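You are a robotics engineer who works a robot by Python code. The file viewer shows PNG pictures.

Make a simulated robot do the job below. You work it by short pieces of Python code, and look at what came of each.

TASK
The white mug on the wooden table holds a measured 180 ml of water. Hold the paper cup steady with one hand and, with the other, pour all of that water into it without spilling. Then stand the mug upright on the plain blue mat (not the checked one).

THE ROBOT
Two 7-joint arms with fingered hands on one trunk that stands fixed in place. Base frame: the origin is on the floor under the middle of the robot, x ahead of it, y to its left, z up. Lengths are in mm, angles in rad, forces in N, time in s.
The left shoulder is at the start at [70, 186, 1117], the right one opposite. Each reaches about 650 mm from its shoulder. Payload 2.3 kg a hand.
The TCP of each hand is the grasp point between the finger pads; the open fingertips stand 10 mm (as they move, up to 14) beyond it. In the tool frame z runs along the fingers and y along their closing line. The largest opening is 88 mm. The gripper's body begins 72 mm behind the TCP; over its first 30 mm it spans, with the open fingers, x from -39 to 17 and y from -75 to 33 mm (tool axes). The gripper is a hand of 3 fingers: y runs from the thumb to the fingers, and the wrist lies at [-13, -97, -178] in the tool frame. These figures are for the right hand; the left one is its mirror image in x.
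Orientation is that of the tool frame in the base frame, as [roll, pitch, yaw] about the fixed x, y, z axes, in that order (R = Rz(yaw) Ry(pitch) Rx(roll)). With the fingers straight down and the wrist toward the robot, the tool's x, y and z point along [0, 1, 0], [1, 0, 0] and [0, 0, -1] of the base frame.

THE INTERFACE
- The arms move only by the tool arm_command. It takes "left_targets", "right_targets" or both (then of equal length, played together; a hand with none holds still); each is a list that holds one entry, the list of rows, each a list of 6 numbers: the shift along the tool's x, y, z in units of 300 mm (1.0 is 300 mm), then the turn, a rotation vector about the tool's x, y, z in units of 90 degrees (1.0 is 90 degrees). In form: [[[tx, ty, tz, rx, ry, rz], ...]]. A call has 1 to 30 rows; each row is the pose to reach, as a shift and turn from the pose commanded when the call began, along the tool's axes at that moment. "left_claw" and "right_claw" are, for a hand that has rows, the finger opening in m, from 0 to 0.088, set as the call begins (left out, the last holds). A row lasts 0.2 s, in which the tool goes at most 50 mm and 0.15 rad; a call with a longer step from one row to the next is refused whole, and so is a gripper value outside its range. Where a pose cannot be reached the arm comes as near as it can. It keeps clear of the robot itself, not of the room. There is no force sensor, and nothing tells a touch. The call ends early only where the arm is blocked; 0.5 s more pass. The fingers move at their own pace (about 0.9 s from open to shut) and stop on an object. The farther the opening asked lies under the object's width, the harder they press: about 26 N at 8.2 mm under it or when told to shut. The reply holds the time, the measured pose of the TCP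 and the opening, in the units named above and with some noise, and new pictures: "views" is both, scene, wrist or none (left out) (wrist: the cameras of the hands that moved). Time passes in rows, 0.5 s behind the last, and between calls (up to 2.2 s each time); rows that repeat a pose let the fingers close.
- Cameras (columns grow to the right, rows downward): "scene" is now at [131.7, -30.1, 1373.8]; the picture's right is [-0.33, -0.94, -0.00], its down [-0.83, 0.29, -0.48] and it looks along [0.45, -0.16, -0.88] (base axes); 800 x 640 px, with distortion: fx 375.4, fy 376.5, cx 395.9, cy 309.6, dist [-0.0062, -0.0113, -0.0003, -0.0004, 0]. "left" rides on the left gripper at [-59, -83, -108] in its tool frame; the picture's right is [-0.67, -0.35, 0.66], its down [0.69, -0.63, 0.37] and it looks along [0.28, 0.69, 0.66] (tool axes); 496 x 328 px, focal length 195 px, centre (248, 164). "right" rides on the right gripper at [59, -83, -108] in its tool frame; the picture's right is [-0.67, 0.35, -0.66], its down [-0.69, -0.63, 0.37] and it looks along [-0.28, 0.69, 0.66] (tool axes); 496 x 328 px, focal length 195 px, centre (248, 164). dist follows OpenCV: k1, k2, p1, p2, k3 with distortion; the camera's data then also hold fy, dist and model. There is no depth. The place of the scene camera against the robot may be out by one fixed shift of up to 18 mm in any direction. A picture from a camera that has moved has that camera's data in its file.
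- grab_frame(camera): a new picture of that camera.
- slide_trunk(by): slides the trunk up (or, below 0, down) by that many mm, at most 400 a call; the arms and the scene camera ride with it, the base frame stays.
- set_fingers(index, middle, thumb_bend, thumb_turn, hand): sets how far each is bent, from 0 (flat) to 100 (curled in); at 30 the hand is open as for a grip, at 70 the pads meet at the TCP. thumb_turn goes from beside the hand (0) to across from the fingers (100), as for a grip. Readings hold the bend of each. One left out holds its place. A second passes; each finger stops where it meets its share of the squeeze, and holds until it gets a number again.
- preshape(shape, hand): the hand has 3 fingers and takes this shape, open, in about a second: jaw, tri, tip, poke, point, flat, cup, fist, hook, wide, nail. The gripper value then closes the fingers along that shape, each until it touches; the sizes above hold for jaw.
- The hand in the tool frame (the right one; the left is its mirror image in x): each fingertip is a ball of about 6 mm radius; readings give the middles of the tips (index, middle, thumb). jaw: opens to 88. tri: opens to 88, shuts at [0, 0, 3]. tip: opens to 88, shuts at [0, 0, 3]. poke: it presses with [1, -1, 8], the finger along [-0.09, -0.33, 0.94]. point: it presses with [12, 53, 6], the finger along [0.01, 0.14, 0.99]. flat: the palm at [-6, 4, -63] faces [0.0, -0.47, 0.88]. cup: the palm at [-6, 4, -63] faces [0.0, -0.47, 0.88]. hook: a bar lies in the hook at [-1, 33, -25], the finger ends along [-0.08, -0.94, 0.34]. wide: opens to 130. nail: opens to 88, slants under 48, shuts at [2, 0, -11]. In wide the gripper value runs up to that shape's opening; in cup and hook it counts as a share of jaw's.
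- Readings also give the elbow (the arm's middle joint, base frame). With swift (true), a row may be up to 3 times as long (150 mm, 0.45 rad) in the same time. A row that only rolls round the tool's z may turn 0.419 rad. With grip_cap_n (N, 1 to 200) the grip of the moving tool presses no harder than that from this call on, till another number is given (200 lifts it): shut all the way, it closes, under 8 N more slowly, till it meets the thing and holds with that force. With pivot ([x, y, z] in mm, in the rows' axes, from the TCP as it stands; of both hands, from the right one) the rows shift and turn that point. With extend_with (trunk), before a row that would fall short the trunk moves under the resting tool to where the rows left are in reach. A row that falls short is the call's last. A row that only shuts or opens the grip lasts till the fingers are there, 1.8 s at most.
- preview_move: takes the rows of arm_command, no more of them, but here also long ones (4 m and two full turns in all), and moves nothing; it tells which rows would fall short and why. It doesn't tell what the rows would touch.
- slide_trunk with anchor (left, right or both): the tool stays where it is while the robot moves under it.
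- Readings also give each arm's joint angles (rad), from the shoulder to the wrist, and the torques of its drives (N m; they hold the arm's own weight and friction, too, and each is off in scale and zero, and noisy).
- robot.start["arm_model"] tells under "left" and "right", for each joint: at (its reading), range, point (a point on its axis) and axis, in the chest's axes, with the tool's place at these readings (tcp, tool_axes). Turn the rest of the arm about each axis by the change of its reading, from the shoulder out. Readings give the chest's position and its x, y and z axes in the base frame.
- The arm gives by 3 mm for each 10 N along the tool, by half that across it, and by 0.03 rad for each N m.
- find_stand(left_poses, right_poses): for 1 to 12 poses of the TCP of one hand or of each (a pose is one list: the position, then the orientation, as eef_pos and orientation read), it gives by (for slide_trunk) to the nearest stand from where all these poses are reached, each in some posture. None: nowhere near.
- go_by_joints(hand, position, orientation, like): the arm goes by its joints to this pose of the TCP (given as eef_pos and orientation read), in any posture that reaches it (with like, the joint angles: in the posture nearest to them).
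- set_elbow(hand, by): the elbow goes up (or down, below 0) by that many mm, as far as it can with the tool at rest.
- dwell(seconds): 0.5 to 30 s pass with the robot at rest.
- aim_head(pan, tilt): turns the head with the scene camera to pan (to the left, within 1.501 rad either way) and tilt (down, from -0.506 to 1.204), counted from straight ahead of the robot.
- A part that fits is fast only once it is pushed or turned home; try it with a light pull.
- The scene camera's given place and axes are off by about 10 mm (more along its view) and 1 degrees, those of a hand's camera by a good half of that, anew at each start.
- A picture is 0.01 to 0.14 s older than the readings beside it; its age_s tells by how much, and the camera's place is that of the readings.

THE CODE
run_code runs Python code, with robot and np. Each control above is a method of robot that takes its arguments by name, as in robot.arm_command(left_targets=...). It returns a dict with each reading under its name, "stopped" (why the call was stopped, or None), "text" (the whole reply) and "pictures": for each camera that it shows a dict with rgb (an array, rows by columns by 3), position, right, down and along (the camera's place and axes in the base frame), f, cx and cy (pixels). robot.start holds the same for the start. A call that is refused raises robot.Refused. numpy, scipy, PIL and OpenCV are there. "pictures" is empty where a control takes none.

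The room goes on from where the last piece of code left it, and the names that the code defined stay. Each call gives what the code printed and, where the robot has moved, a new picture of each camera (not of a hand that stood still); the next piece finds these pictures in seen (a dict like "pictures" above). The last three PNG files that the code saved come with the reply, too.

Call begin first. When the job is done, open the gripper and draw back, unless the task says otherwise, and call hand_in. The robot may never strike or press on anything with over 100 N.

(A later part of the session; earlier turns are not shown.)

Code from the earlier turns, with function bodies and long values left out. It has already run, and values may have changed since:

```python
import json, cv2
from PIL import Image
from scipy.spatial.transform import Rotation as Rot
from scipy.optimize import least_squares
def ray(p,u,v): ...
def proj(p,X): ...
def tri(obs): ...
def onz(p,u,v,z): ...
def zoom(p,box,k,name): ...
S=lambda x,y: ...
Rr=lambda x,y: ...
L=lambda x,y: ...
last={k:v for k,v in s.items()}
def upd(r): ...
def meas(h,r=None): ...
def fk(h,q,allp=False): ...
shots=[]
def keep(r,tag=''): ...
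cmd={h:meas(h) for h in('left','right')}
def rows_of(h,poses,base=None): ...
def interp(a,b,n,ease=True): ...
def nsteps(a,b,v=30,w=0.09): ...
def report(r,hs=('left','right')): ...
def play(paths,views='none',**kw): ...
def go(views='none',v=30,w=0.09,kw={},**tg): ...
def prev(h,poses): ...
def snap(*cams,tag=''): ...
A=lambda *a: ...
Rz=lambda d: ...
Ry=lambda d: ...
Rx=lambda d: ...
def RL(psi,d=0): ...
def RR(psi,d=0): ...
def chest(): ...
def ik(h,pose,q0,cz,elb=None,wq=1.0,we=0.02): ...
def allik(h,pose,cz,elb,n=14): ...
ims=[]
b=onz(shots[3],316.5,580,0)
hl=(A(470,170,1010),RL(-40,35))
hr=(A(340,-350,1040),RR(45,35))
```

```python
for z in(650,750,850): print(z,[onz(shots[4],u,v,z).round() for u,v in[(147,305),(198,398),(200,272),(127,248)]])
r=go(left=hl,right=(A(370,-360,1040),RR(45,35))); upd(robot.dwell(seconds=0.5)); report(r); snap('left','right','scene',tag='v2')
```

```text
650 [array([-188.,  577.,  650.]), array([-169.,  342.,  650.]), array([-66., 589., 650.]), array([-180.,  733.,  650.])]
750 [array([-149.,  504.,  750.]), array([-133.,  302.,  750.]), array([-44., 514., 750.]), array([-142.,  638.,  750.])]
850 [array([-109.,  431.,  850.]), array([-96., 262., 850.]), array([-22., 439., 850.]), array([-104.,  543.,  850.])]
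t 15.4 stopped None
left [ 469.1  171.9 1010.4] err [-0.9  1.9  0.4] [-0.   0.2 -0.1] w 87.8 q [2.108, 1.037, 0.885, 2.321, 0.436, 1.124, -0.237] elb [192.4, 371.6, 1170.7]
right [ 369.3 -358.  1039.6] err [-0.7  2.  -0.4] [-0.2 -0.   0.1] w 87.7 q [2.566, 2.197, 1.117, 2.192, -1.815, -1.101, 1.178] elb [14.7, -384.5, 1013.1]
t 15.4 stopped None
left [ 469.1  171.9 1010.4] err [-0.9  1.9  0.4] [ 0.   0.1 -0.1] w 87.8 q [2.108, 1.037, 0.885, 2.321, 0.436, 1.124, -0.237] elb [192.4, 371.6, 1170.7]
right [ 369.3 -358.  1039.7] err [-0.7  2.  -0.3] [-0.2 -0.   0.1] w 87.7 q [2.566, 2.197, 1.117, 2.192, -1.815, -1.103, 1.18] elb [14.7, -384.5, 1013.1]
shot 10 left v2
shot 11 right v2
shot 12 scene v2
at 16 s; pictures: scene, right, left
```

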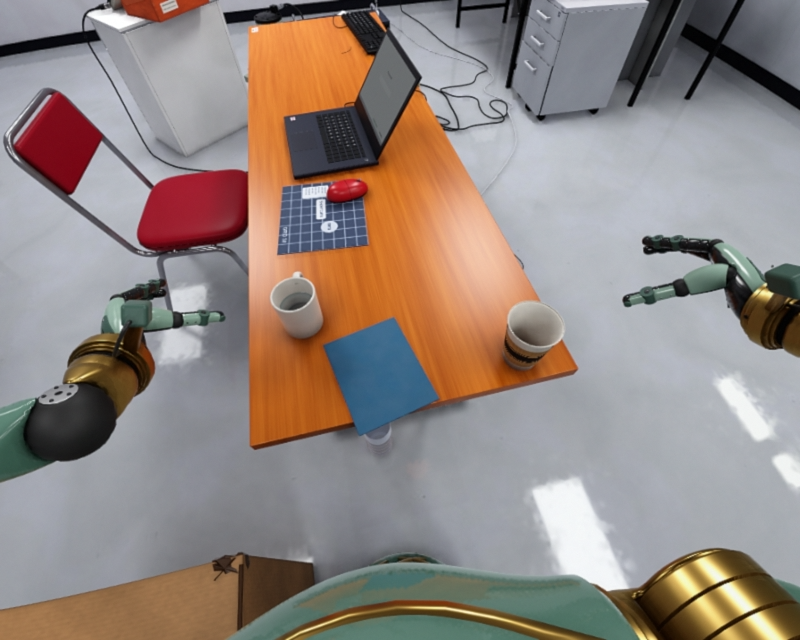

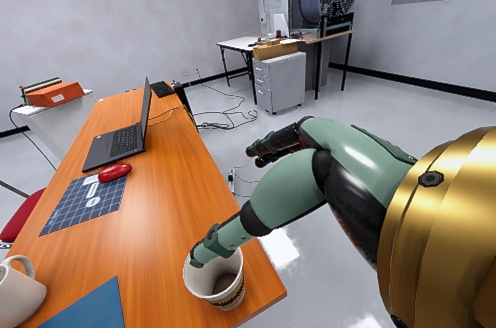

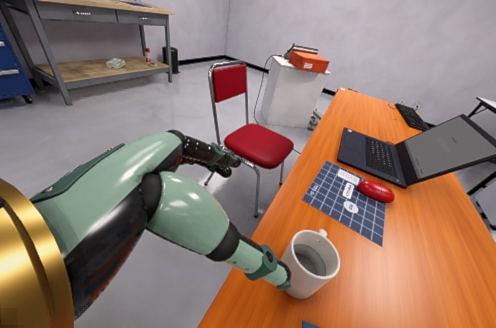

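```python
from scipy.ndimage import map_coordinates, gaussian_filter
cal={c:np.zeros(6) for c in('scene','left','right')}
def corr(p,c=None):
    c=cal[p['cam']] if c is None else c
    M=np.array([p['right'],p['down'],p['along']]).T
    U,_,Vt=np.linalg.svd(M); M=U@Vt
    M2=M@Rot.from_rotvec(c[:3]).as_matrix()
    d=dict(p); d['position']=np.array(p['position'])+M@c[3:]; d['right'],d['down'],d['along']=M2.T
    return d
# hand-picked corners
obs={'matFL':[(0,)+S(431,505)[1:],(1,)+Rr(277,428)[1:],(2,)+L(443,686)[1:],(6,323.5,345),(7,353.5,170),(8,95,75.5),(10,302,320),(3,348.5,361)],
'matFR':[(0,)+S(704,358)[1:],(1,)+Rr(589,627)[1:],(2,)+L(631,459)[1:],(6,394,318.5),(7,406.5,105.5),(8,159,120.5),(11,117,275.5),(3,421,340)],
'matNR':[(0,)+S(916,655)[1:],(1,)+Rr(318,908)[1:],(2,)+L(1099,685)[1:],(6,437.5,399.5),(8,110,184),(3,460,427.5)],
'matNL':[(0,)+S(620,835)[1:],(2,)+L(823,983)[1:],(6,359,435.5),(7,488.5,246.5),(8,9.5,135.5),(3,377,457.5)],
'chkNL':[(0,)+S(186,156)[1:],(1,)+Rr(582,188)[1:],(2,)+L(142,484)[1:],(6,277,254),(7,268.5,129),(8,151.5,25),(10,302.5,201),(11,38.5,236),(3,312,268.5)],
'chkNR':[(0,)+S(567,73)[1:],(1,)+Rr(818,461)[1:],(2,)+L(372,287)[1:],(6,368,245),(7,327.5,75),(8,199,85),(10,382,246.5),(11,121,207.5),(3,400.5,266)],
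'tabL':[(0,)+S(188,932)[1:],(2,)+L(427,1140)[1:],(6,250,446),(7,354,295),(3,269,456)],
'tabR':[(0,)+S(1437,472)[1:],(1,)+Rr(797,1255)[1:],(6,577,369),(11,286.5,292),(3,607,409)]}
names=list(obs)
def f(x):
    cs={c:x[i*6:i*6+6] for i,c in enumerate(cal)}; zt=x[18]; e=[]
    for j,n in enumerate(names):
        X=np.r_[x[19+2*j:21+2*j],zt+(0 if n[:3]=='tab' else 2)]
        for i,u,v in obs[n]:
            e+=list((proj(corr(shots[i],cs[shots[i]['cam']]),X)[0]-[u,v])/0.6)
    for c in cs: e+=list(cs[c][:3]/(0.012 if c=='scene' else .007))+list(cs[c][3:]/(12 if c=='scene' else 4))
    return np.array(e)
x0=np.r_[np.zeros(18),777,np.concatenate([onz(shots[obs[n][0][0]],*obs[n][0][1:],777)[:2] for n in names])]
rs=least_squares(f,x0,loss='soft_l1',x_scale=np.r_[np.tile([.01]*3+[5]*3,3),np.ones(17)*5])
x=rs.x
for i,c in enumerate(cal): cal[c]=x[i*6:i*6+6]; print(c,np.degrees(cal[c][:3]).round(2),cal[c][3:].round(1))
print('zt',x[18]); C0={n:x[19+2*j:21+2*j] for j,n in enumerate(names)}; print({k:v.round(1) for k,v in C0.items()}); print(np.abs(rs.fun[:-18]).mean()*.6,np.abs(rs.fun[:-18]).max()*.6)
print(np.sqrt(np.diag(np.linalg.inv(rs.jac.T@rs.jac)))[18:23])
zt=x[18]
```

```text
scene [-0.32 -0.69  1.23] [ 6.8  1.6 15.2]
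left [-0.72  0.47 -0.58] [ 0.4 -7.4  3.4]
right [-0.41  0.85 -1.33] [ 2.1  4.  -1.8]
zt 742.6113915938056
{'matFL': array([535. ,  46.5]), 'matFR': array([566.4, -99.7]), 'matNR': array([ 381.6, -139.7]), 'matNL': array([348.4,   5.1]), 'chkNL': array([796.1, 124.6]), 'chkNR': array([778.5, -83.7]), 'tabL': array([372.4, 183.8]), 'tabR': array([ 381.6, -402.4])}
0.3932423079053879 2.3547589597895353
[3.53338913 3.43081806 1.19624287 3.67465425 1.01491103]
at 16 s; pictures: none, as the robot has not moved
```

```python
r=upd(robot.slide_trunk(by=-90)); print(r['stopped'],last['chest position'])
cmd={h:(cmd[h][0]+A(0,0,-90),cmd[h][1]) for h in cmd}; upd(robot.dwell(seconds=0.5)); report(r)
snap('left','right','scene',tag='v3')
```

```text
None [3.4, -1.5, 1027.8]
t 17.6 stopped None
left [469.9 171.4 920.8] err [-0.1  1.4  0.8] [ 0.   0.1 -0.1] w 87.8 q [2.08, 1.04, 0.908, 2.32, 0.428, 1.129, -0.244] elb [191.0, 375.2, 1081.0]
right [ 369.3 -358.7  949.8] err [-0.7  1.3 -0.2] [-0.2 -0.   0.1] w 87.7 q [2.59, 2.208, 1.101, 2.192, -1.822, -1.115, 1.171] elb [16.0, -383.6, 920.0]
shot 13 left v3
shot 14 right v3
shot 15 scene v3
at 18 s; pictures: scene, right, left
```

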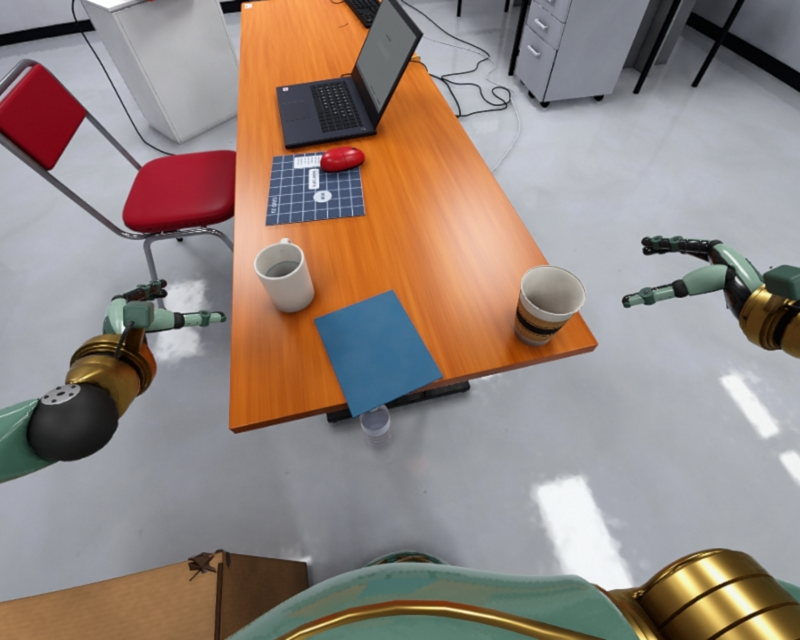

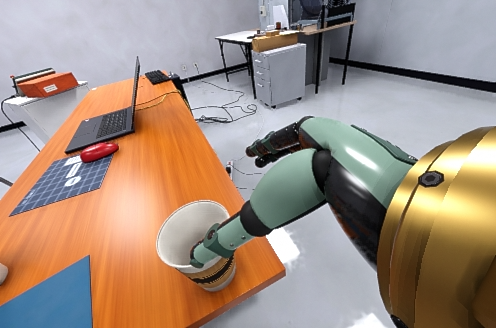

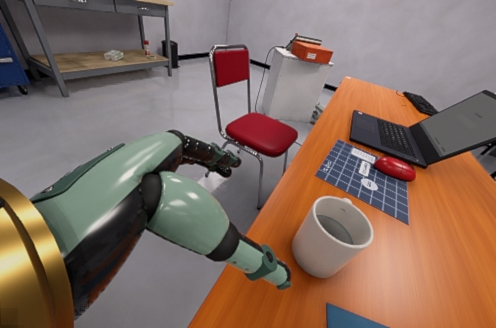

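```python
a=(A(440,-20,930),RL(-75,55)); b=(A(380,-330,970),RR(85,50))
prev('left',interp(cmd['left'],a,10)); prev('right',interp(cmd['right'],b,10))
r=go(left=a,right=b); upd(robot.dwell(seconds=0.5)); snap('left','right','scene',tag='v4')
```

```text
every row is in reach
left fingertips at the last pose, as now bent (base frame): [[488.0, -11.0, 932.0], [486.0, 0.0, 924.0], [391.0, -32.0, 930.0]]
every row is in reach
right fingertips at the last pose, as now bent (base frame): [[428.0, -328.0, 972.0], [428.0, -338.0, 962.0], [329.0, -323.0, 969.0]]
t 21.2 stopped None
left [438.6 -18.1 931.4] err [-1.4  1.9  1.4] [-0.1 -0.3 -0.2] w 87.8 q [2.206, 0.401, 1.058, 2.025, 1.044, 0.853, -0.733] elb [252.7, 254.6, 1150.7]
right [ 379.  -328.5  969.3] err [-1.   1.5 -0.7] [ 0.1 -0.3  0.1] w 87.7 q [2.613, 1.702, 0.962, 1.663, -1.133, -1.239, 0.339] elb [75.6, -414.6, 1011.1]
shot 16 left v4
shot 17 right v4
shot 18 scene v4
at 22 s; pictures: scene, right, left
```

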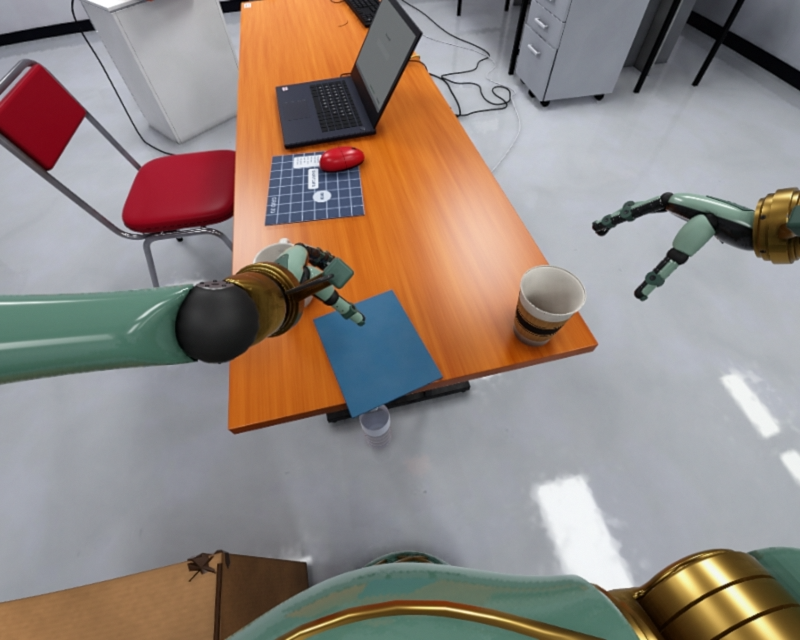

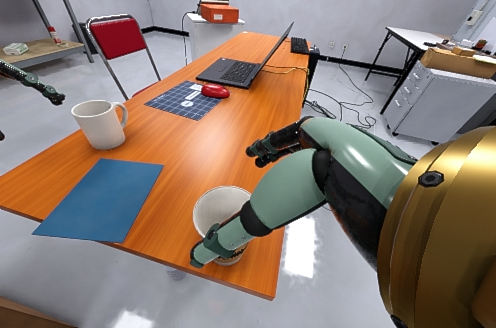

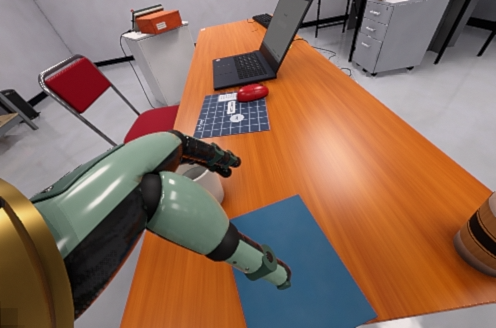

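```python
Q=dict(C0)
Q['chkFL']=onz(corr(shots[9]),283,186,zt)[:2]; Q['chkFR']=onz(corr(shots[9]),361,179,zt)[:2]
Q['tabFL']=onz(corr(shots[9]),249,27,zt)[:2]; Q['tabFR']=onz(corr(shots[9]),379,11,zt)[:2]
print(Q)
segs=[('matFL','matFR'),('matFR','matNR'),('matNR','matNL'),('matNL','matFL'),('chkNL','chkNR'),('chkNL','chkFL'),('chkNR','chkFR'),('tabL','tabFL'),('tabR','tabFR')]
qn=list(Q)
def orange(c): return (c[...,0]-c[...,2])>45
def blue(c): return (c[...,2]-c[...,0])>12
def find_edges(i,rad=3.5):
    p=corr(shots[i]); im=p['rgb'].astype(float); H,W=im.shape[:2]; out=[]
    for si,(a,b) in enumerate(segs):
        z=zt+(0 if a[:3]=='tab' else 1.5)
        Aa=np.r_[Q[a],z];B=np.r_[Q[b],z]; n=60 if a[:3]=='tab' else 14
        for t in np.linspace(.02 if n==60 else .08,.92,n):
            X=Aa+(B-Aa)*t
            if (X-p['position'])@p['along']<50: continue
            u=proj(p,X)[0]; u2=proj(p,X+(B-Aa)*.005)[0]; d=(u2-u)/np.linalg.norm(u2-u); nn=np.array([-d[1],d[0]])
            if not(6<u[0]<W-7 and 6<u[1]<H-7): continue
            ss=np.arange(-rad-1,rad+1.01,.25)
            c=np.mean([np.stack([map_coordinates(im[...,k],[u[1]+ss*nn[1]+o*d[1],u[0]+ss*nn[0]+o*d[0]],order=1) for k in range(3)],1) for o in(-1,0,1)],0)
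            c0,c1=c[0],c[-1]
            if orange(c0)==orange(c1): continue
            oth=c1 if orange(c0) else c0
            if a[:3]!='tab' and not blue(oth): continue
            if a[:3]=='tab' and (oth.min()<110 or np.ptp(oth)>30): continue
            g=c[:,0]-c[:,2]; g=(g-g[0])/(g[-1]-g[0]); k=np.where((g[:-1]<.5)&(g[1:]>=.5))[0]
            if len(k)!=1: continue
            k=k[0]; s_=ss[k]+.25*(.5-g[k])/(g[k+1]-g[k])
            out.append((si,*(u+s_*nn)))
    return np.array(out)
use=[0,1,2,3,7,8,9,10,11,13,14,15,16,17]
def fit_cal():
    global zt
    E={i:find_edges(i) for i in use}
    N={}
    for i in use:
        p=shots[i]; M=np.array([p['right'],p['down'],p['along']]).T
        d=np.array([np.linalg.solve(M,ray(p,u,v)[1]) for _,u,v in E[i]]); N[i]=d/d[:,2:]
    def f(x):
        cs={c:x[i*6:i*6+6] for i,c in enumerate(cal)}; z0=x[18]; bias=x[19:21]; q=x[21:21+2*len(qn)].reshape(-1,2); pe=x[21+2*len(qn):].reshape(-1,6); e=[]
        for k,i in enumerate(use):
            p=corr(shots[i],cs[shots[i]['cam']]+pe[k]); M=np.array([p['right'],p['down'],p['along']])
            ls=[]
            for a,b in segs:
                z=z0+(0 if a[:3]=='tab' else 1.5)
                l=np.cross(M@(np.r_[q[qn.index(a)],z]-p['position']),M@(np.r_[q[qn.index(b)],z]-p['position'])); ls.append(l/np.linalg.norm(l[:2]))
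            ls=np.array(ls)[E[i][:,0].astype(int)]
            e.append((ls*N[i]).sum(1)*p['f']/0.6)
        for c in cs: e+=[cs[c][:3]/(0.012 if c=='scene' else .007),cs[c][3:]/(12 if c=='scene' else 4)]
        e+=[(pe/A(.0015,.0015,.0015,.5,.5,.5)).ravel(),bias,((q-np.array([Q[n] for n in qn]))/30).ravel()]
        return np.concatenate(e)
    x0=np.r_[np.concatenate(list(cal.values())),zt,0,0,np.concatenate([Q[n] for n in qn]),np.zeros(6*len(use))]
    rs=least_squares(f,x0,loss='soft_l1',x_scale='jac',max_nfev=25); x=rs.x
    for i,c in enumerate(cal): cal[c]=x[i*6:i*6+6]; print(c,np.degrees(cal[c][:3]).round(2),cal[c][3:].round(1))
    zt=x[18]
    for j,n in enumerate(qn): Q[n]=x[21+2*j:23+2*j]
    ne=sum(len(v) for v in E.values())
    print('zt',zt,'sd',np.sqrt(np.linalg.inv(rs.jac.T@rs.jac)[18,18]),ne,np.median(np.abs(rs.fun[:ne]))*.6,{k:v.round(1) for k,v in Q.items()})
fit_cal(); fit_cal()
```

```text
{'matFL': array([535.02151021,  46.52960679]), 'matFR': array([566.36082931, -99.67474732]), 'matNR': array([ 381.55407808, -139.69312652]), 'matNL': array([348.41338417,   5.13777977]), 'chkNL': array([796.07973764, 124.59038836]), 'chkNR': array([778.51144695, -83.6623103 ]), 'tabL': array([372.43165015, 183.81196904]), 'tabR': array([ 381.60898874, -402.38674704]), 'chkFL': array([1050.29182648,  102.08125667]), 'chkFR': array([1029.09802245, -107.12697511]), 'tabFL': array([2257.62181724,  208.96513034]), 'tabFR': array([2280.63572974, -394.11353352])}
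scene [-0.27 -0.86  1.22] [10.2  3.1 13.3]
left [-0.61  0.48 -0.59] [ 1.6 -5.2 -1.3]
right [-0.33  0.38 -1.11] [ 6.2  7.3 -3.2]
zt 749.833452710821 sd 1.7552792664906474 1851 0.08974183398965785 {'matFL': array([529.7,  46.2]), 'matFR': array([562.4, -99.9]), 'matNR': array([ 377.7, -141.4]), 'matNL': array([348.9,   5.7]), 'chkNL': array([788.1, 124.7]), 'chkNR': array([769.8, -83.9]), 'tabL': array([372.5, 181.8]), 'tabR': array([ 381.6, -400.5]), 'chkFL': array([1050.3,  102.5]), 'chkFR': array([1029. , -107.9]), 'tabFL': array([2257.5,  214.7]), 'tabFR': array([2280.4, -371.6])}
scene [-0.22 -0.88  1.17] [10.6  3.6 12.9]
left [-0.63  0.45 -0.64] [ 1.6 -5.4 -1.5]
right [-0.28  0.36 -1.12] [ 7.   7.6 -3.4]
zt 749.4391047628343 sd 1.77019095323813 1802 0.08641106061835735 {'matFL': array([529.9,  46.2]), 'matFR': array([ 562.8, -100. ]), 'matNR': array([ 378.8, -141.6]), 'matNL': array([337.3,   2.9]), 'chkNL': array([788.7, 125.1]), 'chkNR': array([770.6, -83.9]), 'tabL': array([372.5, 181.8]), 'tabR': array([ 381.6, -401.5]), 'chkFL': array([1050.4,  103.1]), 'chkFR': array([1029. , -107.7]), 'tabFL': array([2257.5,  216.8]), 'tabFR': array([2280.3, -369.9])}
at 22 s; pictures: none, as the robot has not moved
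```

```python
print(tri([(corr(shots[0]),)+S(268,311)[1:],(corr(shots[1]),)+Rr(343,196)[1:],(corr(shots[2]),)+L(256,596)[1:],(corr(shots[13]),343,222),(corr(shots[15]),279,260)]))
print(tri([(corr(shots[0]),)+S(1259,315)[1:],(corr(shots[1]),)+Rr(792,1020)[1:],(corr(shots[15]),552,289),(corr(shots[14]),194,235)]))
def cone_pts(m,n=72,R=None):
    # m: x,y,z0,h,rb,rt
    a=np.linspace(0,2*np.pi,n,endpoint=False); c=np.stack([np.cos(a),np.sin(a),0*a],1)
    return c*m[4]+[m[0],m[1],m[2]], c*m[5]+[m[0],m[1],m[2]+m[3]]
def outline(p,m):
    b,t=cone_pts(m,180); u=proj(p,np.vstack([b,t])); 
    from scipy.spatial import ConvexHull
    return u[ConvexHull(u).vertices],proj(p,t)
def tile(i,m,sz=500,draw=True,p=None):
    p=p or corr(shots[i]); o,t=outline(p,m); c=(o.max(0)+o.min(0))/2; w=np.ptp(o,axis=0).max()*1.5; k=sz/w
    Mx=np.array([[k,0,sz/2-k*c[0]],[0,k,sz/2-k*c[1]]]); im=cv2.warpAffine(p['rgb'],Mx,(sz,sz),flags=cv2.INTER_CUBIC)
    if draw:
        for q in(o,t): cv2.polylines(im,[np.round((q@Mx[:,:2].T+Mx[:,2])*16).astype(np.int32)],True,(0,255,0),1,cv2.LINE_AA,4)
    cv2.putText(im,str(i),(5,20),0,.7,(255,255,0),2); return im
def sheet(ims,name,nc=3):
    while len(ims)%nc: ims.append(ims[0]*0)
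    Image.fromarray(np.vstack([np.hstack(ims[i:i+nc]) for i in range(0,len(ims),nc)])).save(name)
```

```text
(array([584.5,  76.1, 846.7]), [1.9, 0.3, 0.5, 1.5, 1.0])
(array([ 423.1, -306.4,  859. ]), [1.3, 1.3, 2.3, 3.2])
at 22 s; pictures: none, as the robot has not moved
```

```python
mug=A(584.5,76,zt,97,40,41); cup=A(423,-306,zt,112,30,45)
def handmask(p):
    m=np.zeros(p['rgb'].shape[:2],np.uint8)
    if p['cam']=='scene': return m
    poly=np.array([(186,266),(190,240),(235,205),(255,175),(242,150),(300,112),(350,118),(420,150),(496,120),(496,328),(380,328),(360,250),(325,208),(270,238),(230,260),(200,272)])
    if p['cam']=='left': poly=np.array([(296,292),(294,262),(270,240),(240,226),(215,190),(244,168),(242,150),(175,126),(130,135),(30,194),(0,175),(0,328),(80,328),(148,236),(215,264),(255,285)])
    cv2.fillPoly(m,[poly.astype(np.int32)],1); return m
def sil_points(p,m):
    # returns list of (kind,param) visible outline samples
    C=p['position']; out=[]
    a0=np.arctan2(C[1]-m[1],C[0]-m[0]); apex=m[2]-m[4]*m[3]/(m[5]-m[4]+1e-9)
    rc=m[4]+(m[5]-m[4])*(C[2]-m[2])/m[3]; dd=np.hypot(C[0]-m[0],C[1]-m[1])
    if rc>=dd*.97: return []
    al=np.arccos(rc/dd)
    for a in np.linspace(al+.05,2*np.pi-al-.05,22): out.append((1.,a0+a))
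    for a in np.linspace(-al+.05,al-.05,14): out.append((0.,a0+a))
    for t in np.linspace(.1,.85,9): out+= [(t,a0+al),(t,a0-al)]
    return out
def P3(m,t,a,bead=0):
    t=np.asarray(t);a=np.asarray(a); r=m[4]+(m[5]-m[4])*t+bead*(t==1)
    return np.stack([m[0]+r*np.cos(a),m[1]+r*np.sin(a),m[2]+m[3]*t+0*a],-1)
def fit_cone(m,ids,rad=4,fixz=True,bead0=0,fix=()):
    m=m.copy(); bead=bead0
    for it in range(3):
        dat=[]
        for i in ids:
            p=corr(shots[i]); im=p['rgb'].astype(float); H,W=im.shape[:2]; hm=handmask(p); cc=proj(p,[m[0],m[1],m[2]+m[3]/2])[0]; rows=[]
            for t,a in sil_points(p,m):
                u=proj(p,P3(m,t,a,bead))[0]
                if not(7<u[0]<W-8 and 7<u[1]<H-8) or hm[int(u[1]),int(u[0])]: continue
                u2=proj(p,P3(m,t,a+.01,bead) if t in(0,1) else P3(m,t+.01,a,bead))[0]; d=(u2-u)/np.linalg.norm(u2-u); nn=np.array([-d[1],d[0]]); nn*=np.sign(nn@(u-cc))
                ss=np.arange(-rad,rad+.01,.25)
                c=np.stack([map_coordinates(im[...,k],[u[1]+ss*nn[1],u[0]+ss*nn[0]],order=1) for k in range(3)],1)
                g=(c[:,0]-c[:,2])/(c[:,0]+c[:,2]+1)
                if g[-1]<0.35 or g[0]>0.22: continue
                g=c[:,0]-c[:,2]; g=(g-g[0])/(g[-1]-g[0]); k=np.where((g[:-1]<.5)&(g[1:]>=.5))[0]
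                if len(k)!=1: continue
                k=k[0]; rows.append((t,a,*(u+nn*(ss[k]+.25*(.5-g[k])/(g[k+1]-g[k]))),*nn))
            if rows: dat.append((p,np.array(rows)))
        m0=m.copy()
        def f(x):
            e=[((proj(p,P3(x,r[:,0],r[:,1],x[6]))-r[:,2:4])*r[:,4:]).sum(1)/.5 for p,r in dat]
            return np.concatenate(e+[[(x[2]-zt)/(0.3 if fixz else 20),(x[6]-bead0)/1.5]]+[[(x[k]-m0[k])/.02] for k in fix])
        rs=least_squares(f,np.r_[m,bead],loss='soft_l1'); m=rs.x[:6]; bead=rs.x[6]
    print(m.round(1),'bead',round(bead,1),len(rs.fun),'res',np.median(np.abs(rs.fun))*.5); return m
mi=[0,1,2,3,7,8,9,10,13,15,17]
fit_cone(mug,mi,fixz=False); mug=fit_cone(mug,mi)
ci=[0,1,3,5,9,11,14,15,17]
fit_cone(cup,ci,5,fixz=False,bead0=2); cup=fit_cone(cup,ci,5,bead0=2)
sheet([tile(i,mug) for i in(1,7,10,13,15,17)],'a.png'); sheet([tile(i,cup) for i in(1,5,11,14,15,16)],'b.png')
```

```text
[590.7  77.6 748.8  94.9  37.9  39.7] bead 0.5 406 res 0.2595504062416557
[590.6  77.5 749.1  94.6  38.   39.6] bead 0.6 407 res 0.26435159858810353
[ 425.1 -307.9  752.2  109.9   29.6   43.8] bead 1.3 158 res 0.36756570063870014
[ 425.2 -307.9  749.5  112.5   28.8   44. ] bead 1.1 158 res 0.37558196323428794
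at 22 s; pictures: a.png, b.png
```

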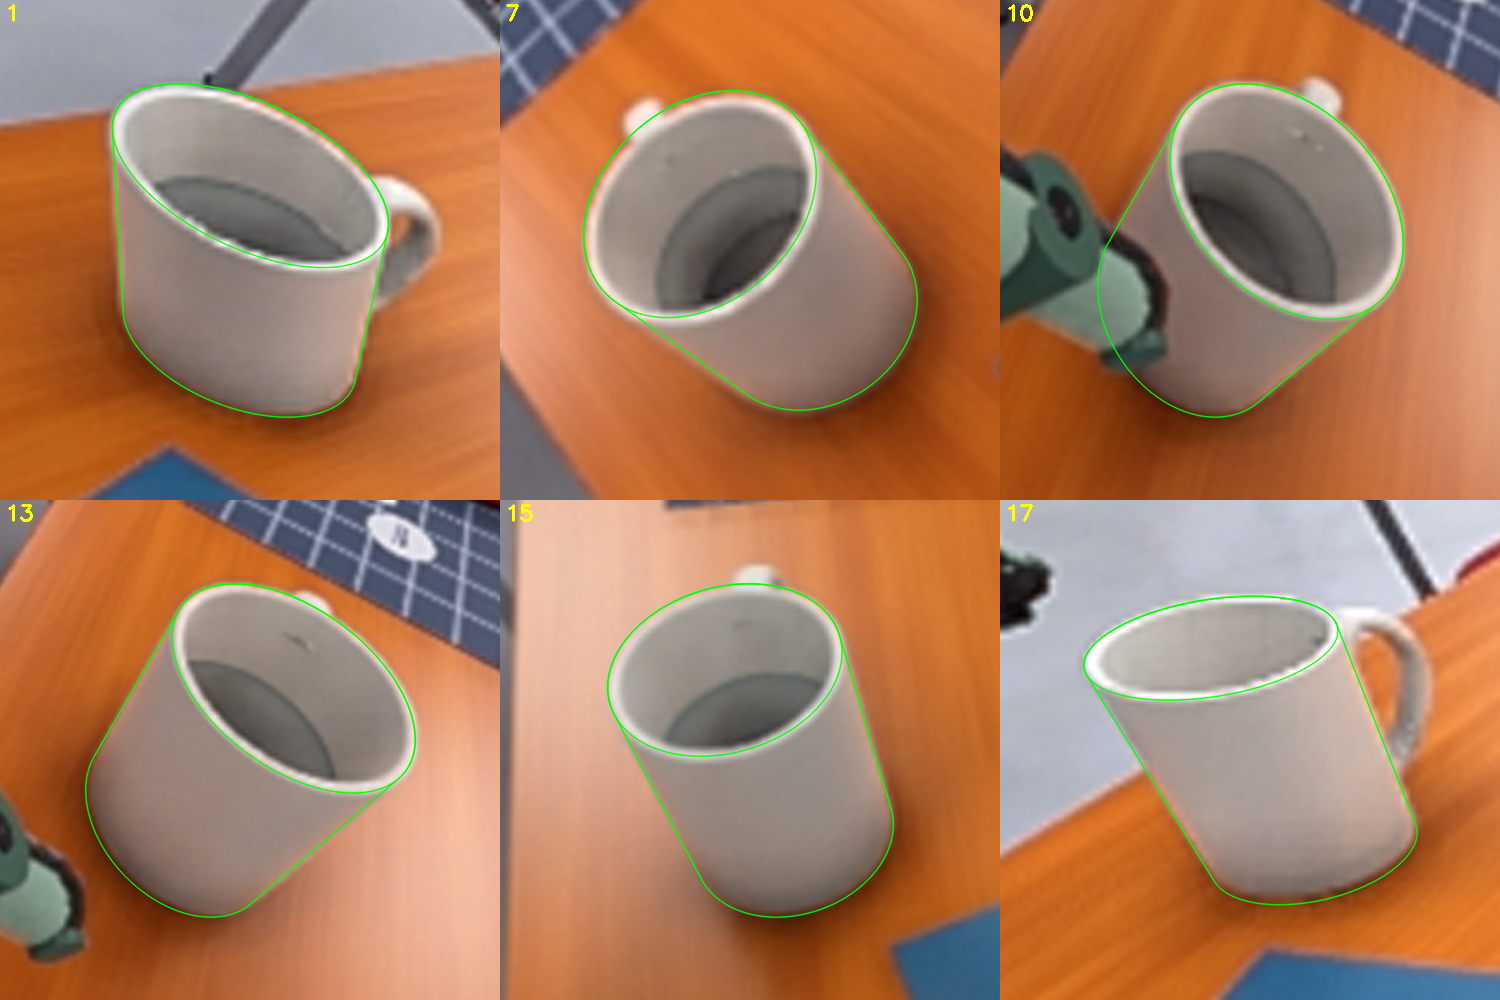

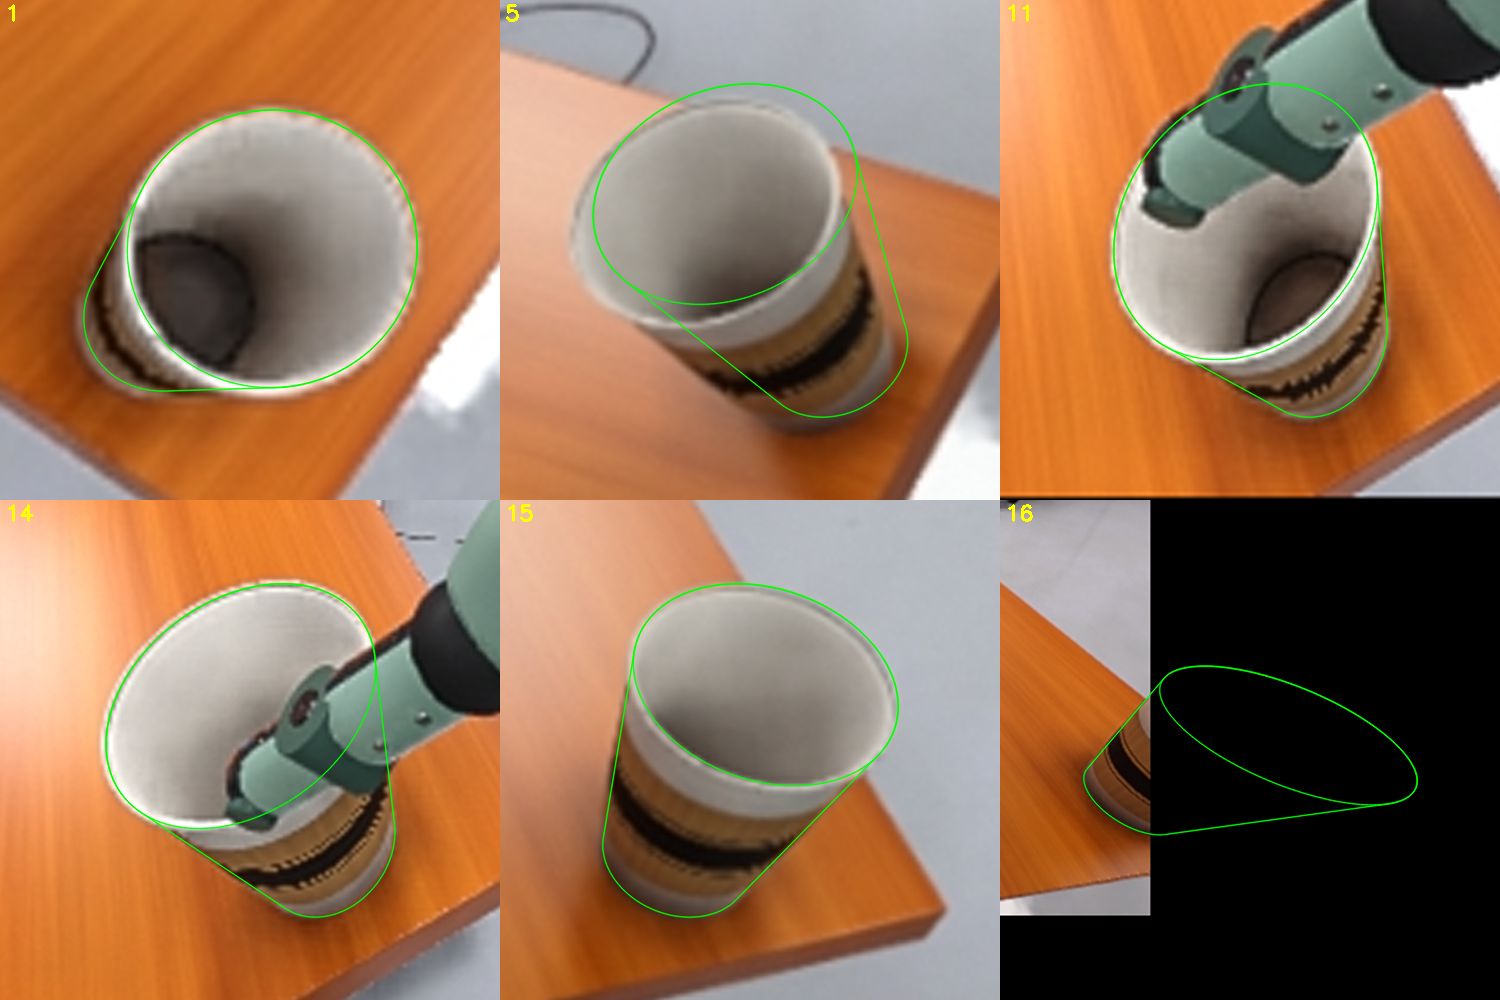

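```python
hp=tri([(corr(shots[7]),293,128),(corr(shots[10]),322.5,232),(corr(shots[15]),285,241),(corr(shots[17]),122,103.5)]); print(hp,np.degrees(np.arctan2(hp[0][1]-mug[1],hp[0][0]-mug[0])))
HM,RM=95.,40.; CUP=A(425.2,-307.9,861.5); RC=45.5
GH=50.; DEP=7.; PIT=12
def unit(d): return A(np.cos(np.radians(d)),np.sin(np.radians(d)),0)
def grasp_pose(base,psi):
    R=RL(psi,PIT); return base+A(0,0,GH)+R.apply([0,0,DEP]),R
def mug_pose(th,phi,s_,hz):
    u=unit(phi); Rt=Rot.from_rotvec(np.cross([0,0,1],u)*np.radians(th))
    lip=CUP+u*s_+A(0,0,hz); return lip-Rt.apply(u*RM+A(0,0,HM)),Rt
aa=np.linspace(0,2*np.pi,120); rimpts=CUP+np.stack([RC*np.cos(aa),RC*np.sin(aa),0*aa],1)
def clear(base,Rt):
    q=Rt.inv().apply(rimpts-base); dr=np.hypot(q[:,0],q[:,1])-RM; dz=np.maximum(q[:,2]-HM,-q[:,2])
    return np.min(np.hypot(np.maximum(dr,0),np.maximum(dz,0))+np.minimum(np.maximum(dr,dz),0))
from scipy.interpolate import PchipInterpolator as PC
TH=[0,20,35,45,55,65,75,85,95,105,120]
fs=PC(TH,[-42,-34,-26,-22,-19,-17,-15,-13,-11,-10,-8]); fh=PC(TH,[112,85,51,36,28,22.5,18,14,12,12,12])
def pour_pose(th,phi,psi,dz=0):
    b,Rt=mug_pose(th,phi,float(fs(th)),float(fh(th))+dz); p,R=grasp_pose(A(0,0,0),psi)
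    return b+Rt.apply(p),Rt*R
print([(t,round(clear(*mug_pose(t,-110,fs(t),fh(t))),1)) for t in range(0,121,5)])
for psi,phi in[(-60,-100),(-60,-115),(-70,-110),(-70,-125),(-80,-125),(-80,-135),(-50,-105)]:
    print(psi,phi); q=A(0.9,-0.1,2.1,1.5,0,0.9,-1)
    for th in (0,30,50,70,90,115):
        q,e,E,W=ik('left',pour_pose(th,phi,psi),q,1028); 
        p,R=pour_pose(th,phi,psi)
        if th in(0,50,115): print('  ',th,q.round(2),round(e,1),E.round(),W.round(),'cam',(p+R.apply([-59,-83,-108])).round(),'thumb',(p+R.apply([0,-50,0])).round())
```

```text
(array([658.4,  69.3, 819.5]), [3.8, 1.0, 2.0, 5.6]) -6.931420445230706
[(0, np.float64(17.0)), (5, np.float64(12.8)), (10, np.float64(11.8)), (15, np.float64(15.2)), (20, np.float64(18.3)), (25, np.float64(18.7)), (30, np.float64(16.3)), (35, np.float64(13.3)), (40, np.float64(10.8)), (45, np.float64(8.8)), (50, np.float64(8.0)), (55, np.float64(7.7)), (60, np.float64(7.9)), (65, np.float64(8.3)), (70, np.float64(8.9)), (75, np.float64(9.5)), (80, np.float64(10.1)), (85, np.float64(11.1)), (90, np.float64(12.7)), (95, np.float64(15.0)), (100, np.float64(17.9)), (105, np.float64(20.8)), (110, np.float64(23.6)), (115, np.float64(26.4)), (120, np.float64(28.0))]
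-60 -100
   0 [ 0.91 -0.4   1.87  1.28 -0.46  1.16 -0.52] 0.0 [233.  76. 908.] [ 271. -128.  952.] cam [ 324. -194. 1007.] thumb [ 400. -258.  927.]
   50 [ 1.24 -0.4   1.57  1.25 -0.05  1.43 -1.07] 28.6 [261.  75. 962.] [ 266. -137.  961.] cam [ 313. -259.  955.] thumb [ 402. -245.  865.]
   115 [ 1.3  -0.4   1.57  1.35 -0.14  1.58 -2.15] 129.5 [264.  75. 974.] [ 250. -137.  978.] cam [ 300. -331.  907.] thumb [ 400. -253.  896.]
-60 -115
   0 [ 1.23 -0.4   1.59  1.12 -0.17  1.14 -0.2 ] 0.1 [260.  75. 960.] [ 291. -135.  952.] cam [ 345. -200. 1007.] thumb [ 420. -265.  927.]
   50 [ 1.12 -0.4   1.57  1.12 -0.39  1.22 -1.  ] 20.1 [251.  75. 939.] [ 281. -135.  925.] cam [ 321. -250.  931.] thumb [ 427. -250.  859.]
   115 [ 1.12 -0.4   1.57  1.24 -0.56  1.21 -2.11] 71.5 [251.  75. 939.] [ 257. -137.  936.] cam [ 305. -286.  879.] thumb [ 427. -250.  889.]
-70 -110
   0 [ 0.84 -0.35  2.04  1.28 -0.37  0.87 -0.76] 0.0 [232.  88. 897.] [ 304. -104.  952.] cam [ 346. -178. 1007.] thumb [ 409. -254.  927.]
   50 [ 1.28 -0.4   1.57  1.15 -0.    1.19 -1.11] 8.3 [263.  75. 969.] [ 290. -136.  961.] cam [ 323. -240.  955.] thumb [ 413. -242.  865.]
   115 [ 1.31 -0.4   1.57  1.32 -0.14  1.43 -2.17] 103.2 [265.  75. 976.] [ 256. -137.  978.] cam [ 298. -309.  907.] thumb [ 410. -250.  896.]
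-70 -125
   0 [ 0.93 -0.4   2.04  1.09 -0.35  0.78 -0.69] 0.0 [239.  77. 916.] [ 323. -114.  952.] cam [ 365. -188. 1007.] thumb [ 428. -264.  927.]
   50 [ 1.16 -0.4   1.57  1.   -0.36  0.95 -0.97] 5.5 [255.  75. 947.] [ 308. -129.  924.] cam [ 333. -233.  931.] thumb [ 437. -251.  859.]
   115 [ 1.15 -0.4   1.57  1.18 -0.55  1.03 -2.06] 48.8 [254.  75. 945.] [ 272. -136.  937.] cam [ 310. -265.  879.] thumb [ 437. -251.  889.]
-80 -125
   0 [ 0.95 -0.33  2.1   1.11 -0.09  0.58 -0.95] 0.0 [247.  93. 914.] [347. -90. 952.] cam [ 375. -170. 1007.] thumb [ 424. -256.  927.]
   50 [ 1.12 -0.38  1.78  1.01 -0.19  0.81 -1.34] 0.0 [256.  79. 944.] [ 326. -121.  949.] cam [ 340. -221.  947.] thumb [ 432. -245.  863.]
   115 [ 1.27 -0.4   1.57  1.23 -0.25  1.13 -2.17] 60.4 [262.  75. 968.] [ 271. -137.  965.] cam [ 304. -272.  898.] thumb [ 429. -249.  893.]
-80 -135
   0 [ 1.   -0.39  2.11  0.95 -0.09  0.5  -0.94] 0.0 [247.  80. 927.] [358. -99. 952.] cam [ 386. -179. 1007.] thumb [ 435. -265.  927.]
   50 [ 1.14 -0.4   1.69  0.86 -0.44  0.62 -1.02] 0.0 [254.  75. 945.] [ 340. -118.  923.] cam [ 347. -218.  931.] thumb [ 446. -254.  859.]
   115 [ 1.18 -0.4   1.57  1.1  -0.56  0.82 -1.98] 29.8 [257.  75. 952.] [ 291. -134.  938.] cam [ 320. -246.  879.] thumb [ 446. -254.  889.]
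-50 -105
   0 [ 1.2  -0.4   1.57  1.24 -0.2   1.39 -0.18] 20.0 [258.  75. 955.] [ 265. -137.  952.] cam [ 327. -216. 1007.] thumb [ 413. -266.  927.]
   50 [ 1.07 -0.4   1.57  1.21 -0.43  1.43 -1.02] 40.9 [247.  75. 931.] [ 258. -137.  924.] cam [ 313. -269.  931.] thumb [ 417. -251.  859.]
   115 [ 1.08 -0.4   1.57  1.29 -0.59  1.37 -2.15] 97.0 [248.  75. 933.] [ 246. -137.  934.] cam [ 303. -307.  879.] thumb [ 417. -251.  889.]
at 22 s; pictures: none, as the robot has not moved
```

```python
res=[]
for cz in(1028,980):
  for psi in(-85,-90,-95,-100,-105):
    for dphi in(-38,-46,-53,-60):
        phi=psi+dphi; q=A(0.95,-0.2,2.0,1.0,0,0.5,-1); qs=[];es=[];Ws=[]
        for th in (0,30,50,70,90,110):
            P=pour_pose(th,phi,psi)
            q,e,E,W=ik('left',P,q,cz,elb=A(250,250,cz-60),wq=.3,we=.01); qs.append(q);es.append(e);Ws.append(W)
        qs=np.array(qs);Ws=np.array(Ws)
        print(cz,psi,phi,'err',round(max(es),1),'q2min',qs[:,1].min().round(2),'q4min',qs[:,3].min().round(2),'q6',qs[:,5].min().round(2),qs[:,5].max().round(2),'q7',qs[:,6].min().round(2),'Wy',Ws[:,1].min().round(),'reach',np.linalg.norm(Ws-A(70,186,cz),axis=1).max().round())
```

```text
1028 -85 -123 err 67.4 q2min -0.4 q4min 1.03 q6 0.49 1.21 q7 -2.13 Wy -137.0 reach 406.0
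1028 -85 -131 err 41.4 q2min -0.4 q4min 0.94 q6 0.42 0.99 q7 -2.07 Wy -136.0 reach 413.0
1028 -85 -138 err 23.5 q2min -0.4 q4min 0.81 q6 0.36 0.77 q7 -1.92 Wy -133.0 reach 423.0
1028 -85 -145 err 14.1 q2min -0.4 q4min 0.69 q6 0.28 0.55 q7 -1.54 Wy -124.0 reach 430.0
1028 -90 -128 err 57.0 q2min -0.4 q4min 0.95 q6 0.3 1.11 q7 -2.15 Wy -137.0 reach 412.0
1028 -90 -136 err 32.5 q2min -0.4 q4min 0.82 q6 0.22 0.88 q7 -2.07 Wy -135.0 reach 422.0
1028 -90 -143 err 17.3 q2min -0.4 q4min 0.64 q6 0.14 0.64 q7 -1.86 Wy -130.0 reach 432.0
1028 -90 -150 err 12.5 q2min -0.4 q4min 0.61 q6 0.12 0.45 q7 -1.34 Wy -119.0 reach 434.0
1028 -95 -133 err 47.4 q2min -0.4 q4min 0.78 q6 0.11 1.01 q7 -2.17 Wy -136.0 reach 424.0
1028 -95 -141 err 25.1 q2min -0.4 q4min 0.57 q6 -0.06 0.75 q7 -2.06 Wy -133.0 reach 435.0
1028 -95 -148 err 13.1 q2min -0.4 q4min 0.54 q6 -0.06 0.51 q7 -1.78 Wy -126.0 reach 437.0
1028 -95 -155 err 20.2 q2min -0.4 q4min 0.55 q6 -0.05 0.36 q7 -1.02 Wy -113.0 reach 436.0
1028 -100 -138 err 45.3 q2min -0.4 q4min 0.45 q6 -0.86 -0.2 q7 -0.02 Wy -132.0 reach 439.0
1028 -100 -146 err 19.2 q2min -0.4 q4min 0.47 q6 -0.2 0.62 q7 -2.05 Wy -130.0 reach 439.0
1028 -100 -153 err 20.5 q2min -0.4 q4min 0.48 q6 -0.18 0.37 q7 -1.63 Wy -121.0 reach 438.0
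1028 -100 -160 err 31.0 q2min -0.4 q4min 0.51 q6 -0.24 -0.11 q7 -3.0 Wy -98.0 reach 438.0
1028 -105 -143 err 31.7 q2min -0.4 q4min 0.43 q6 0.2 0.78 q7 -3.0 Wy -133.0 reach 440.0
1028 -105 -151 err 25.4 q2min -0.4 q4min 0.43 q6 -0.31 0.48 q7 -2.03 Wy -127.0 reach 440.0
1028 -105 -158 err 34.1 q2min -0.4 q4min 0.45 q6 -0.28 0.25 q7 -2.94 Wy -114.0 reach 439.0
1028 -105 -165 err 43.3 q2min -0.4 q4min 0.47 q6 -0.31 -0.19 q7 -3.0 Wy -96.0 reach 439.0
980 -85 -123 err 67.3 q2min -0.4 q4min 1.08 q6 0.57 1.22 q7 -2.11 Wy -137.0 reach 402.0
980 -85 -131 err 40.6 q2min -0.4 q4min 1.01 q6 0.51 1.02 q7 -2.07 Wy -137.0 reach 407.0
980 -85 -138 err 21.4 q2min -0.4 q4min 0.93 q6 0.45 0.81 q7 -1.96 Wy -135.0 reach 414.0
980 -85 -145 err 9.6 q2min -0.4 q4min 0.78 q6 0.38 0.58 q7 -1.67 Wy -129.0 reach 425.0
980 -90 -128 err 56.7 q2min -0.4 q4min 1.01 q6 0.4 1.12 q7 -2.13 Wy -137.0 reach 408.0
980 -90 -136 err 31.5 q2min -0.4 q4min 0.91 q6 0.34 0.91 q7 -2.08 Wy -136.0 reach 416.0
980 -90 -143 err 14.7 q2min -0.4 q4min 0.76 q6 0.28 0.68 q7 -1.93 Wy -132.0 reach 426.0
980 -90 -150 err 6.9 q2min -0.4 q4min 0.63 q6 0.17 0.45 q7 -1.5 Wy -124.0 reach 432.0
980 -95 -133 err 47.1 q2min -0.4 q4min 0.87 q6 0.26 1.02 q7 -2.16 Wy -137.0 reach 418.0
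980 -95 -141 err 23.7 q2min -0.4 q4min 0.69 q6 0.22 0.79 q7 -2.09 Wy -134.0 reach 430.0
980 -95 -148 err 9.9 q2min -0.4 q4min 0.56 q6 0.11 0.54 q7 -2.01 Wy -129.0 reach 436.0
980 -95 -155 err 13.1 q2min -0.4 q4min 0.57 q6 0.07 0.33 q7 -1.86 Wy -118.0 reach 435.0
980 -100 -138 err 38.5 q2min -0.4 q4min 0.6 q6 0.27 0.91 q7 -2.38 Wy -136.0 reach 434.0
980 -100 -146 err 17.4 q2min -0.4 q4min 0.49 q6 0.15 0.65 q7 -2.74 Wy -132.0 reach 438.0
980 -100 -153 err 15.8 q2min -0.4 q4min 0.5 q6 -0.07 0.39 q7 -3.0 Wy -124.0 reach 438.0
980 -100 -160 err 24.8 q2min -0.4 q4min 0.52 q6 -0.17 0.18 q7 -3.0 Wy -103.0 reach 437.0
980 -105 -143 err 31.1 q2min -0.4 q4min 0.42 q6 0.28 0.8 q7 -2.97 Wy -134.0 reach 440.0
980 -105 -151 err 20.7 q2min -0.4 q4min 0.44 q6 0.13 0.51 q7 -3.0 Wy -129.0 reach 439.0
980 -105 -158 err 29.5 q2min -0.4 q4min 0.46 q6 -0.02 0.3 q7 -3.0 Wy -118.0 reach 439.0
980 -105 -165 err 39.2 q2min -0.4 q4min 0.49 q6 -0.24 0.27 q7 -3.0 Wy -101.0 reach 438.0
at 22 s; pictures: none, as the robot has not moved
```

```python
CUP0=A(425.2,-307.9,861.5)
def setcup(c):
    global CUP,rimpts
    CUP=np.array(c,float); rimpts=CUP+np.stack([RC*np.cos(aa),RC*np.sin(aa),0*aa],1)
for sh in[(0,42),(0,80)]:
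  setcup(CUP0+A(*sh,0))
  for cz in(980,):
   for psi,phi in[(-70,-123),(-75,-135),(-80,-133),(-80,-140),(-85,-138),(-85,-145),(-90,-143),(-90,-150)]:
        q=A(0.95,-0.2,2.0,1.0,0,0.5,-1); qs=[];es=[];Ws=[]
        for th in (0,30,50,70,90,110):
            P=pour_pose(th,phi,psi)
            q,e,E,W=ik('left',P,q,cz,elb=A(250,250,cz-30),wq=.3,we=.01); qs.append(q);es.append(e);Ws.append(W)
        qs=np.array(qs);Ws=np.array(Ws)
        print(sh,cz,psi,phi,'err',round(max(es),1),'q2min',qs[:,1].min().round(2),'q4min',qs[:,3].min().round(2),'q6',qs[:,5].min().round(2),qs[:,5].max().round(2),'q7',qs[:,6].min().round(2),'Wy',Ws[:,1].min().round(),'reach',np.linalg.norm(Ws-A(70,186,cz),axis=1).max().round())
```

```text
(0, 42) 980 -70 -123 err 14.0 q2min -0.4 q4min 1.25 q6 1.0 1.23 q7 -2.03 Wy -137.0 reach 384.0
(0, 42) 980 -75 -135 err 0.0 q2min -0.31 q4min 1.25 q6 0.79 0.94 q7 -1.81 Wy -116.0 reach 384.0
(0, 42) 980 -80 -133 err 0.0 q2min -0.36 q4min 1.25 q6 0.67 1.01 q7 -2.0 Wy -128.0 reach 384.0
(0, 42) 980 -80 -140 err 0.0 q2min -0.27 q4min 1.21 q6 0.63 0.8 q7 -1.76 Wy -106.0 reach 388.0
(0, 42) 980 -85 -138 err 0.0 q2min -0.31 q4min 1.22 q6 0.5 0.89 q7 -1.99 Wy -117.0 reach 387.0
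(0, 42) 980 -85 -145 err 0.0 q2min -0.23 q4min 1.12 q6 0.46 0.67 q7 -1.68 Wy -97.0 reach 397.0
(0, 42) 980 -90 -143 err 0.0 q2min -0.27 q4min 1.09 q6 0.33 0.75 q7 -1.97 Wy -106.0 reach 400.0
(0, 42) 980 -90 -150 err 0.0 q2min -0.21 q4min 0.99 q6 0.29 0.53 q7 -1.56 Wy -89.0 reach 409.0
(0, 80) 980 -70 -123 err 0.0 q2min -0.3 q4min 1.43 q6 1.02 1.31 q7 -2.04 Wy -116.0 reach 362.0
(0, 80) 980 -75 -135 err 0.0 q2min -0.13 q4min 1.48 q6 0.82 0.99 q7 -1.84 Wy -78.0 reach 356.0
(0, 80) 980 -80 -133 err 0.0 q2min -0.18 q4min 1.5 q6 0.69 1.08 q7 -2.02 Wy -90.0 reach 354.0
(0, 80) 980 -80 -140 err 0.0 q2min -0.09 q4min 1.42 q6 0.65 0.85 q7 -1.79 Wy -68.0 reach 363.0
(0, 80) 980 -85 -138 err 0.0 q2min -0.13 q4min 1.41 q6 0.52 0.95 q7 -2.01 Wy -79.0 reach 365.0
(0, 80) 980 -85 -145 err 0.0 q2min -0.05 q4min 1.33 q6 0.49 0.71 q7 -1.71 Wy -59.0 reach 374.0
(0, 80) 980 -90 -143 err 0.0 q2min -0.09 q4min 1.29 q6 0.35 0.8 q7 -1.99 Wy -68.0 reach 379.0
(0, 80) 980 -90 -150 err 0.0 q2min -0.03 q4min 1.21 q6 0.32 0.57 q7 -1.6 Wy -51.0 reach 388.0
at 22 s; pictures: none, as the robot has not moved
```

```python
r=upd(robot.slide_trunk(by=-45)); cmd={h:(cmd[h][0]+A(0,0,-45),cmd[h][1]) for h in cmd}; report(r); print(last['chest position'])
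r=upd(robot.preshape(shape='wide',hand='right')); r=upd(robot.preshape(shape='wide',hand='left'))
print(last['right_fingertips'],last['right_grip_width'],last['right_bend'])
PSR=50; Rr_=RR(PSR,12)
cupg=A(425.2,-307.9,zt+58)+Rr_.apply([0,0,5])
so=cupg-unit(PSR)*95
a=(so+A(0,0,115),Rr_); b=(so+A(0,0,15),Rr_)
prev('right',interp(cmd['right'],a,10)+interp(a,b,5)+interp(b,(cupg,Rr_),5)+interp((cupg,Rr_),(cupg+A(0,42,0),Rr_),3))
```

```text
t 22.9 stopped None
left [439.2 -17.9 886.5] err [-0.8  2.1  1.5] [-0.2 -0.2 -0.1] w 87.8 q [2.211, 0.403, 1.056, 2.025, 1.049, 0.852, -0.735] elb [251.9, 257.6, 1101.3]
right [ 378.7 -329.   924.8] err [-1.3  1.  -0.2] [ 0.2 -0.4  0. ] w 87.7 q [2.611, 1.698, 0.97, 1.66, -1.129, -1.244, 0.342] elb [76.5, -417.2, 966.6]
[4.3, -2.8, 981.8]
[[5.4, 71.1, -11.7], [-8.6, 70.8, -10.8], [-0.7, -71.1, -13.0]] 128.9 [13.0, 15.0, 0.0, 100.0]
every row is in reach
right fingertips at the last pose, as now bent (base frame): [[475.0, -315.0, 814.0], [474.0, -316.0, 800.0], [365.0, -225.0, 809.0]]
at 25 s; pictures: scene, right, left
```

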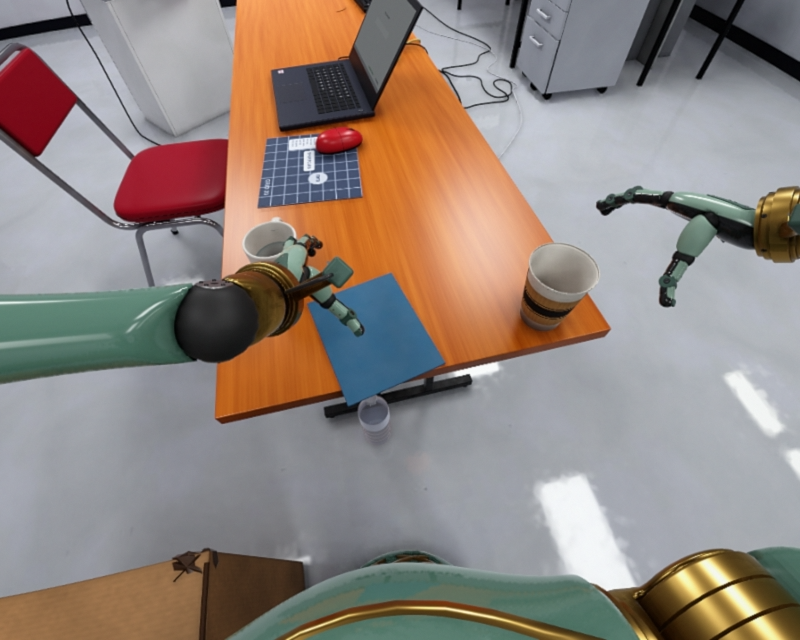

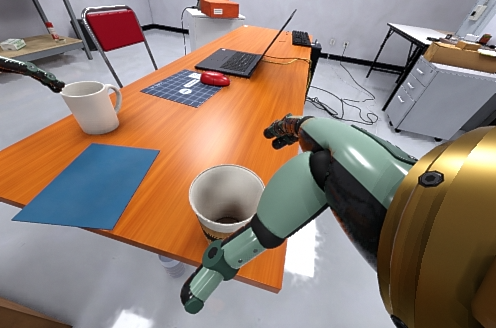

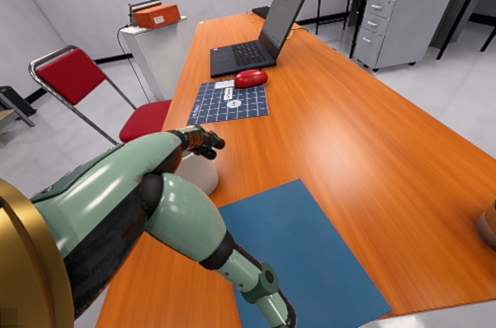

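```python
snap('right','left','scene',tag='v5')
r=go(right=a); r=go(right=b,v=20); upd(robot.dwell(seconds=0.5)); snap('right','scene',tag='so')
n=len(shots)
sheet([tile(n-5,cup),tile(n-2,cup),tile(n-1,cup)],'a.png')
```

```text
shot 19 right v5
shot 20 left v5
shot 21 scene v5
t 28.2 stopped None
right [ 367.  -375.8  921.6] err [-0.3  1.1  0.2] [-0.1 -0.1  0.1] w 128.9 q [2.557, 2.327, 1.077, 1.962, -1.321, -0.836, 0.782] elb [-0.0, -364.9, 858.2]
t 30.1 stopped None
right [ 367.4 -376.4  820.9] err [ 0.1  0.5 -0.5] [-0.1 -0.1  0.1] w 128.9 q [2.477, 2.396, 0.777, 1.787, -0.991, -0.621, 0.208] elb [-15.7, -352.6, 846.9]
shot 22 right so
shot 23 scene so
at 31 s; pictures: scene, right, a.png
```

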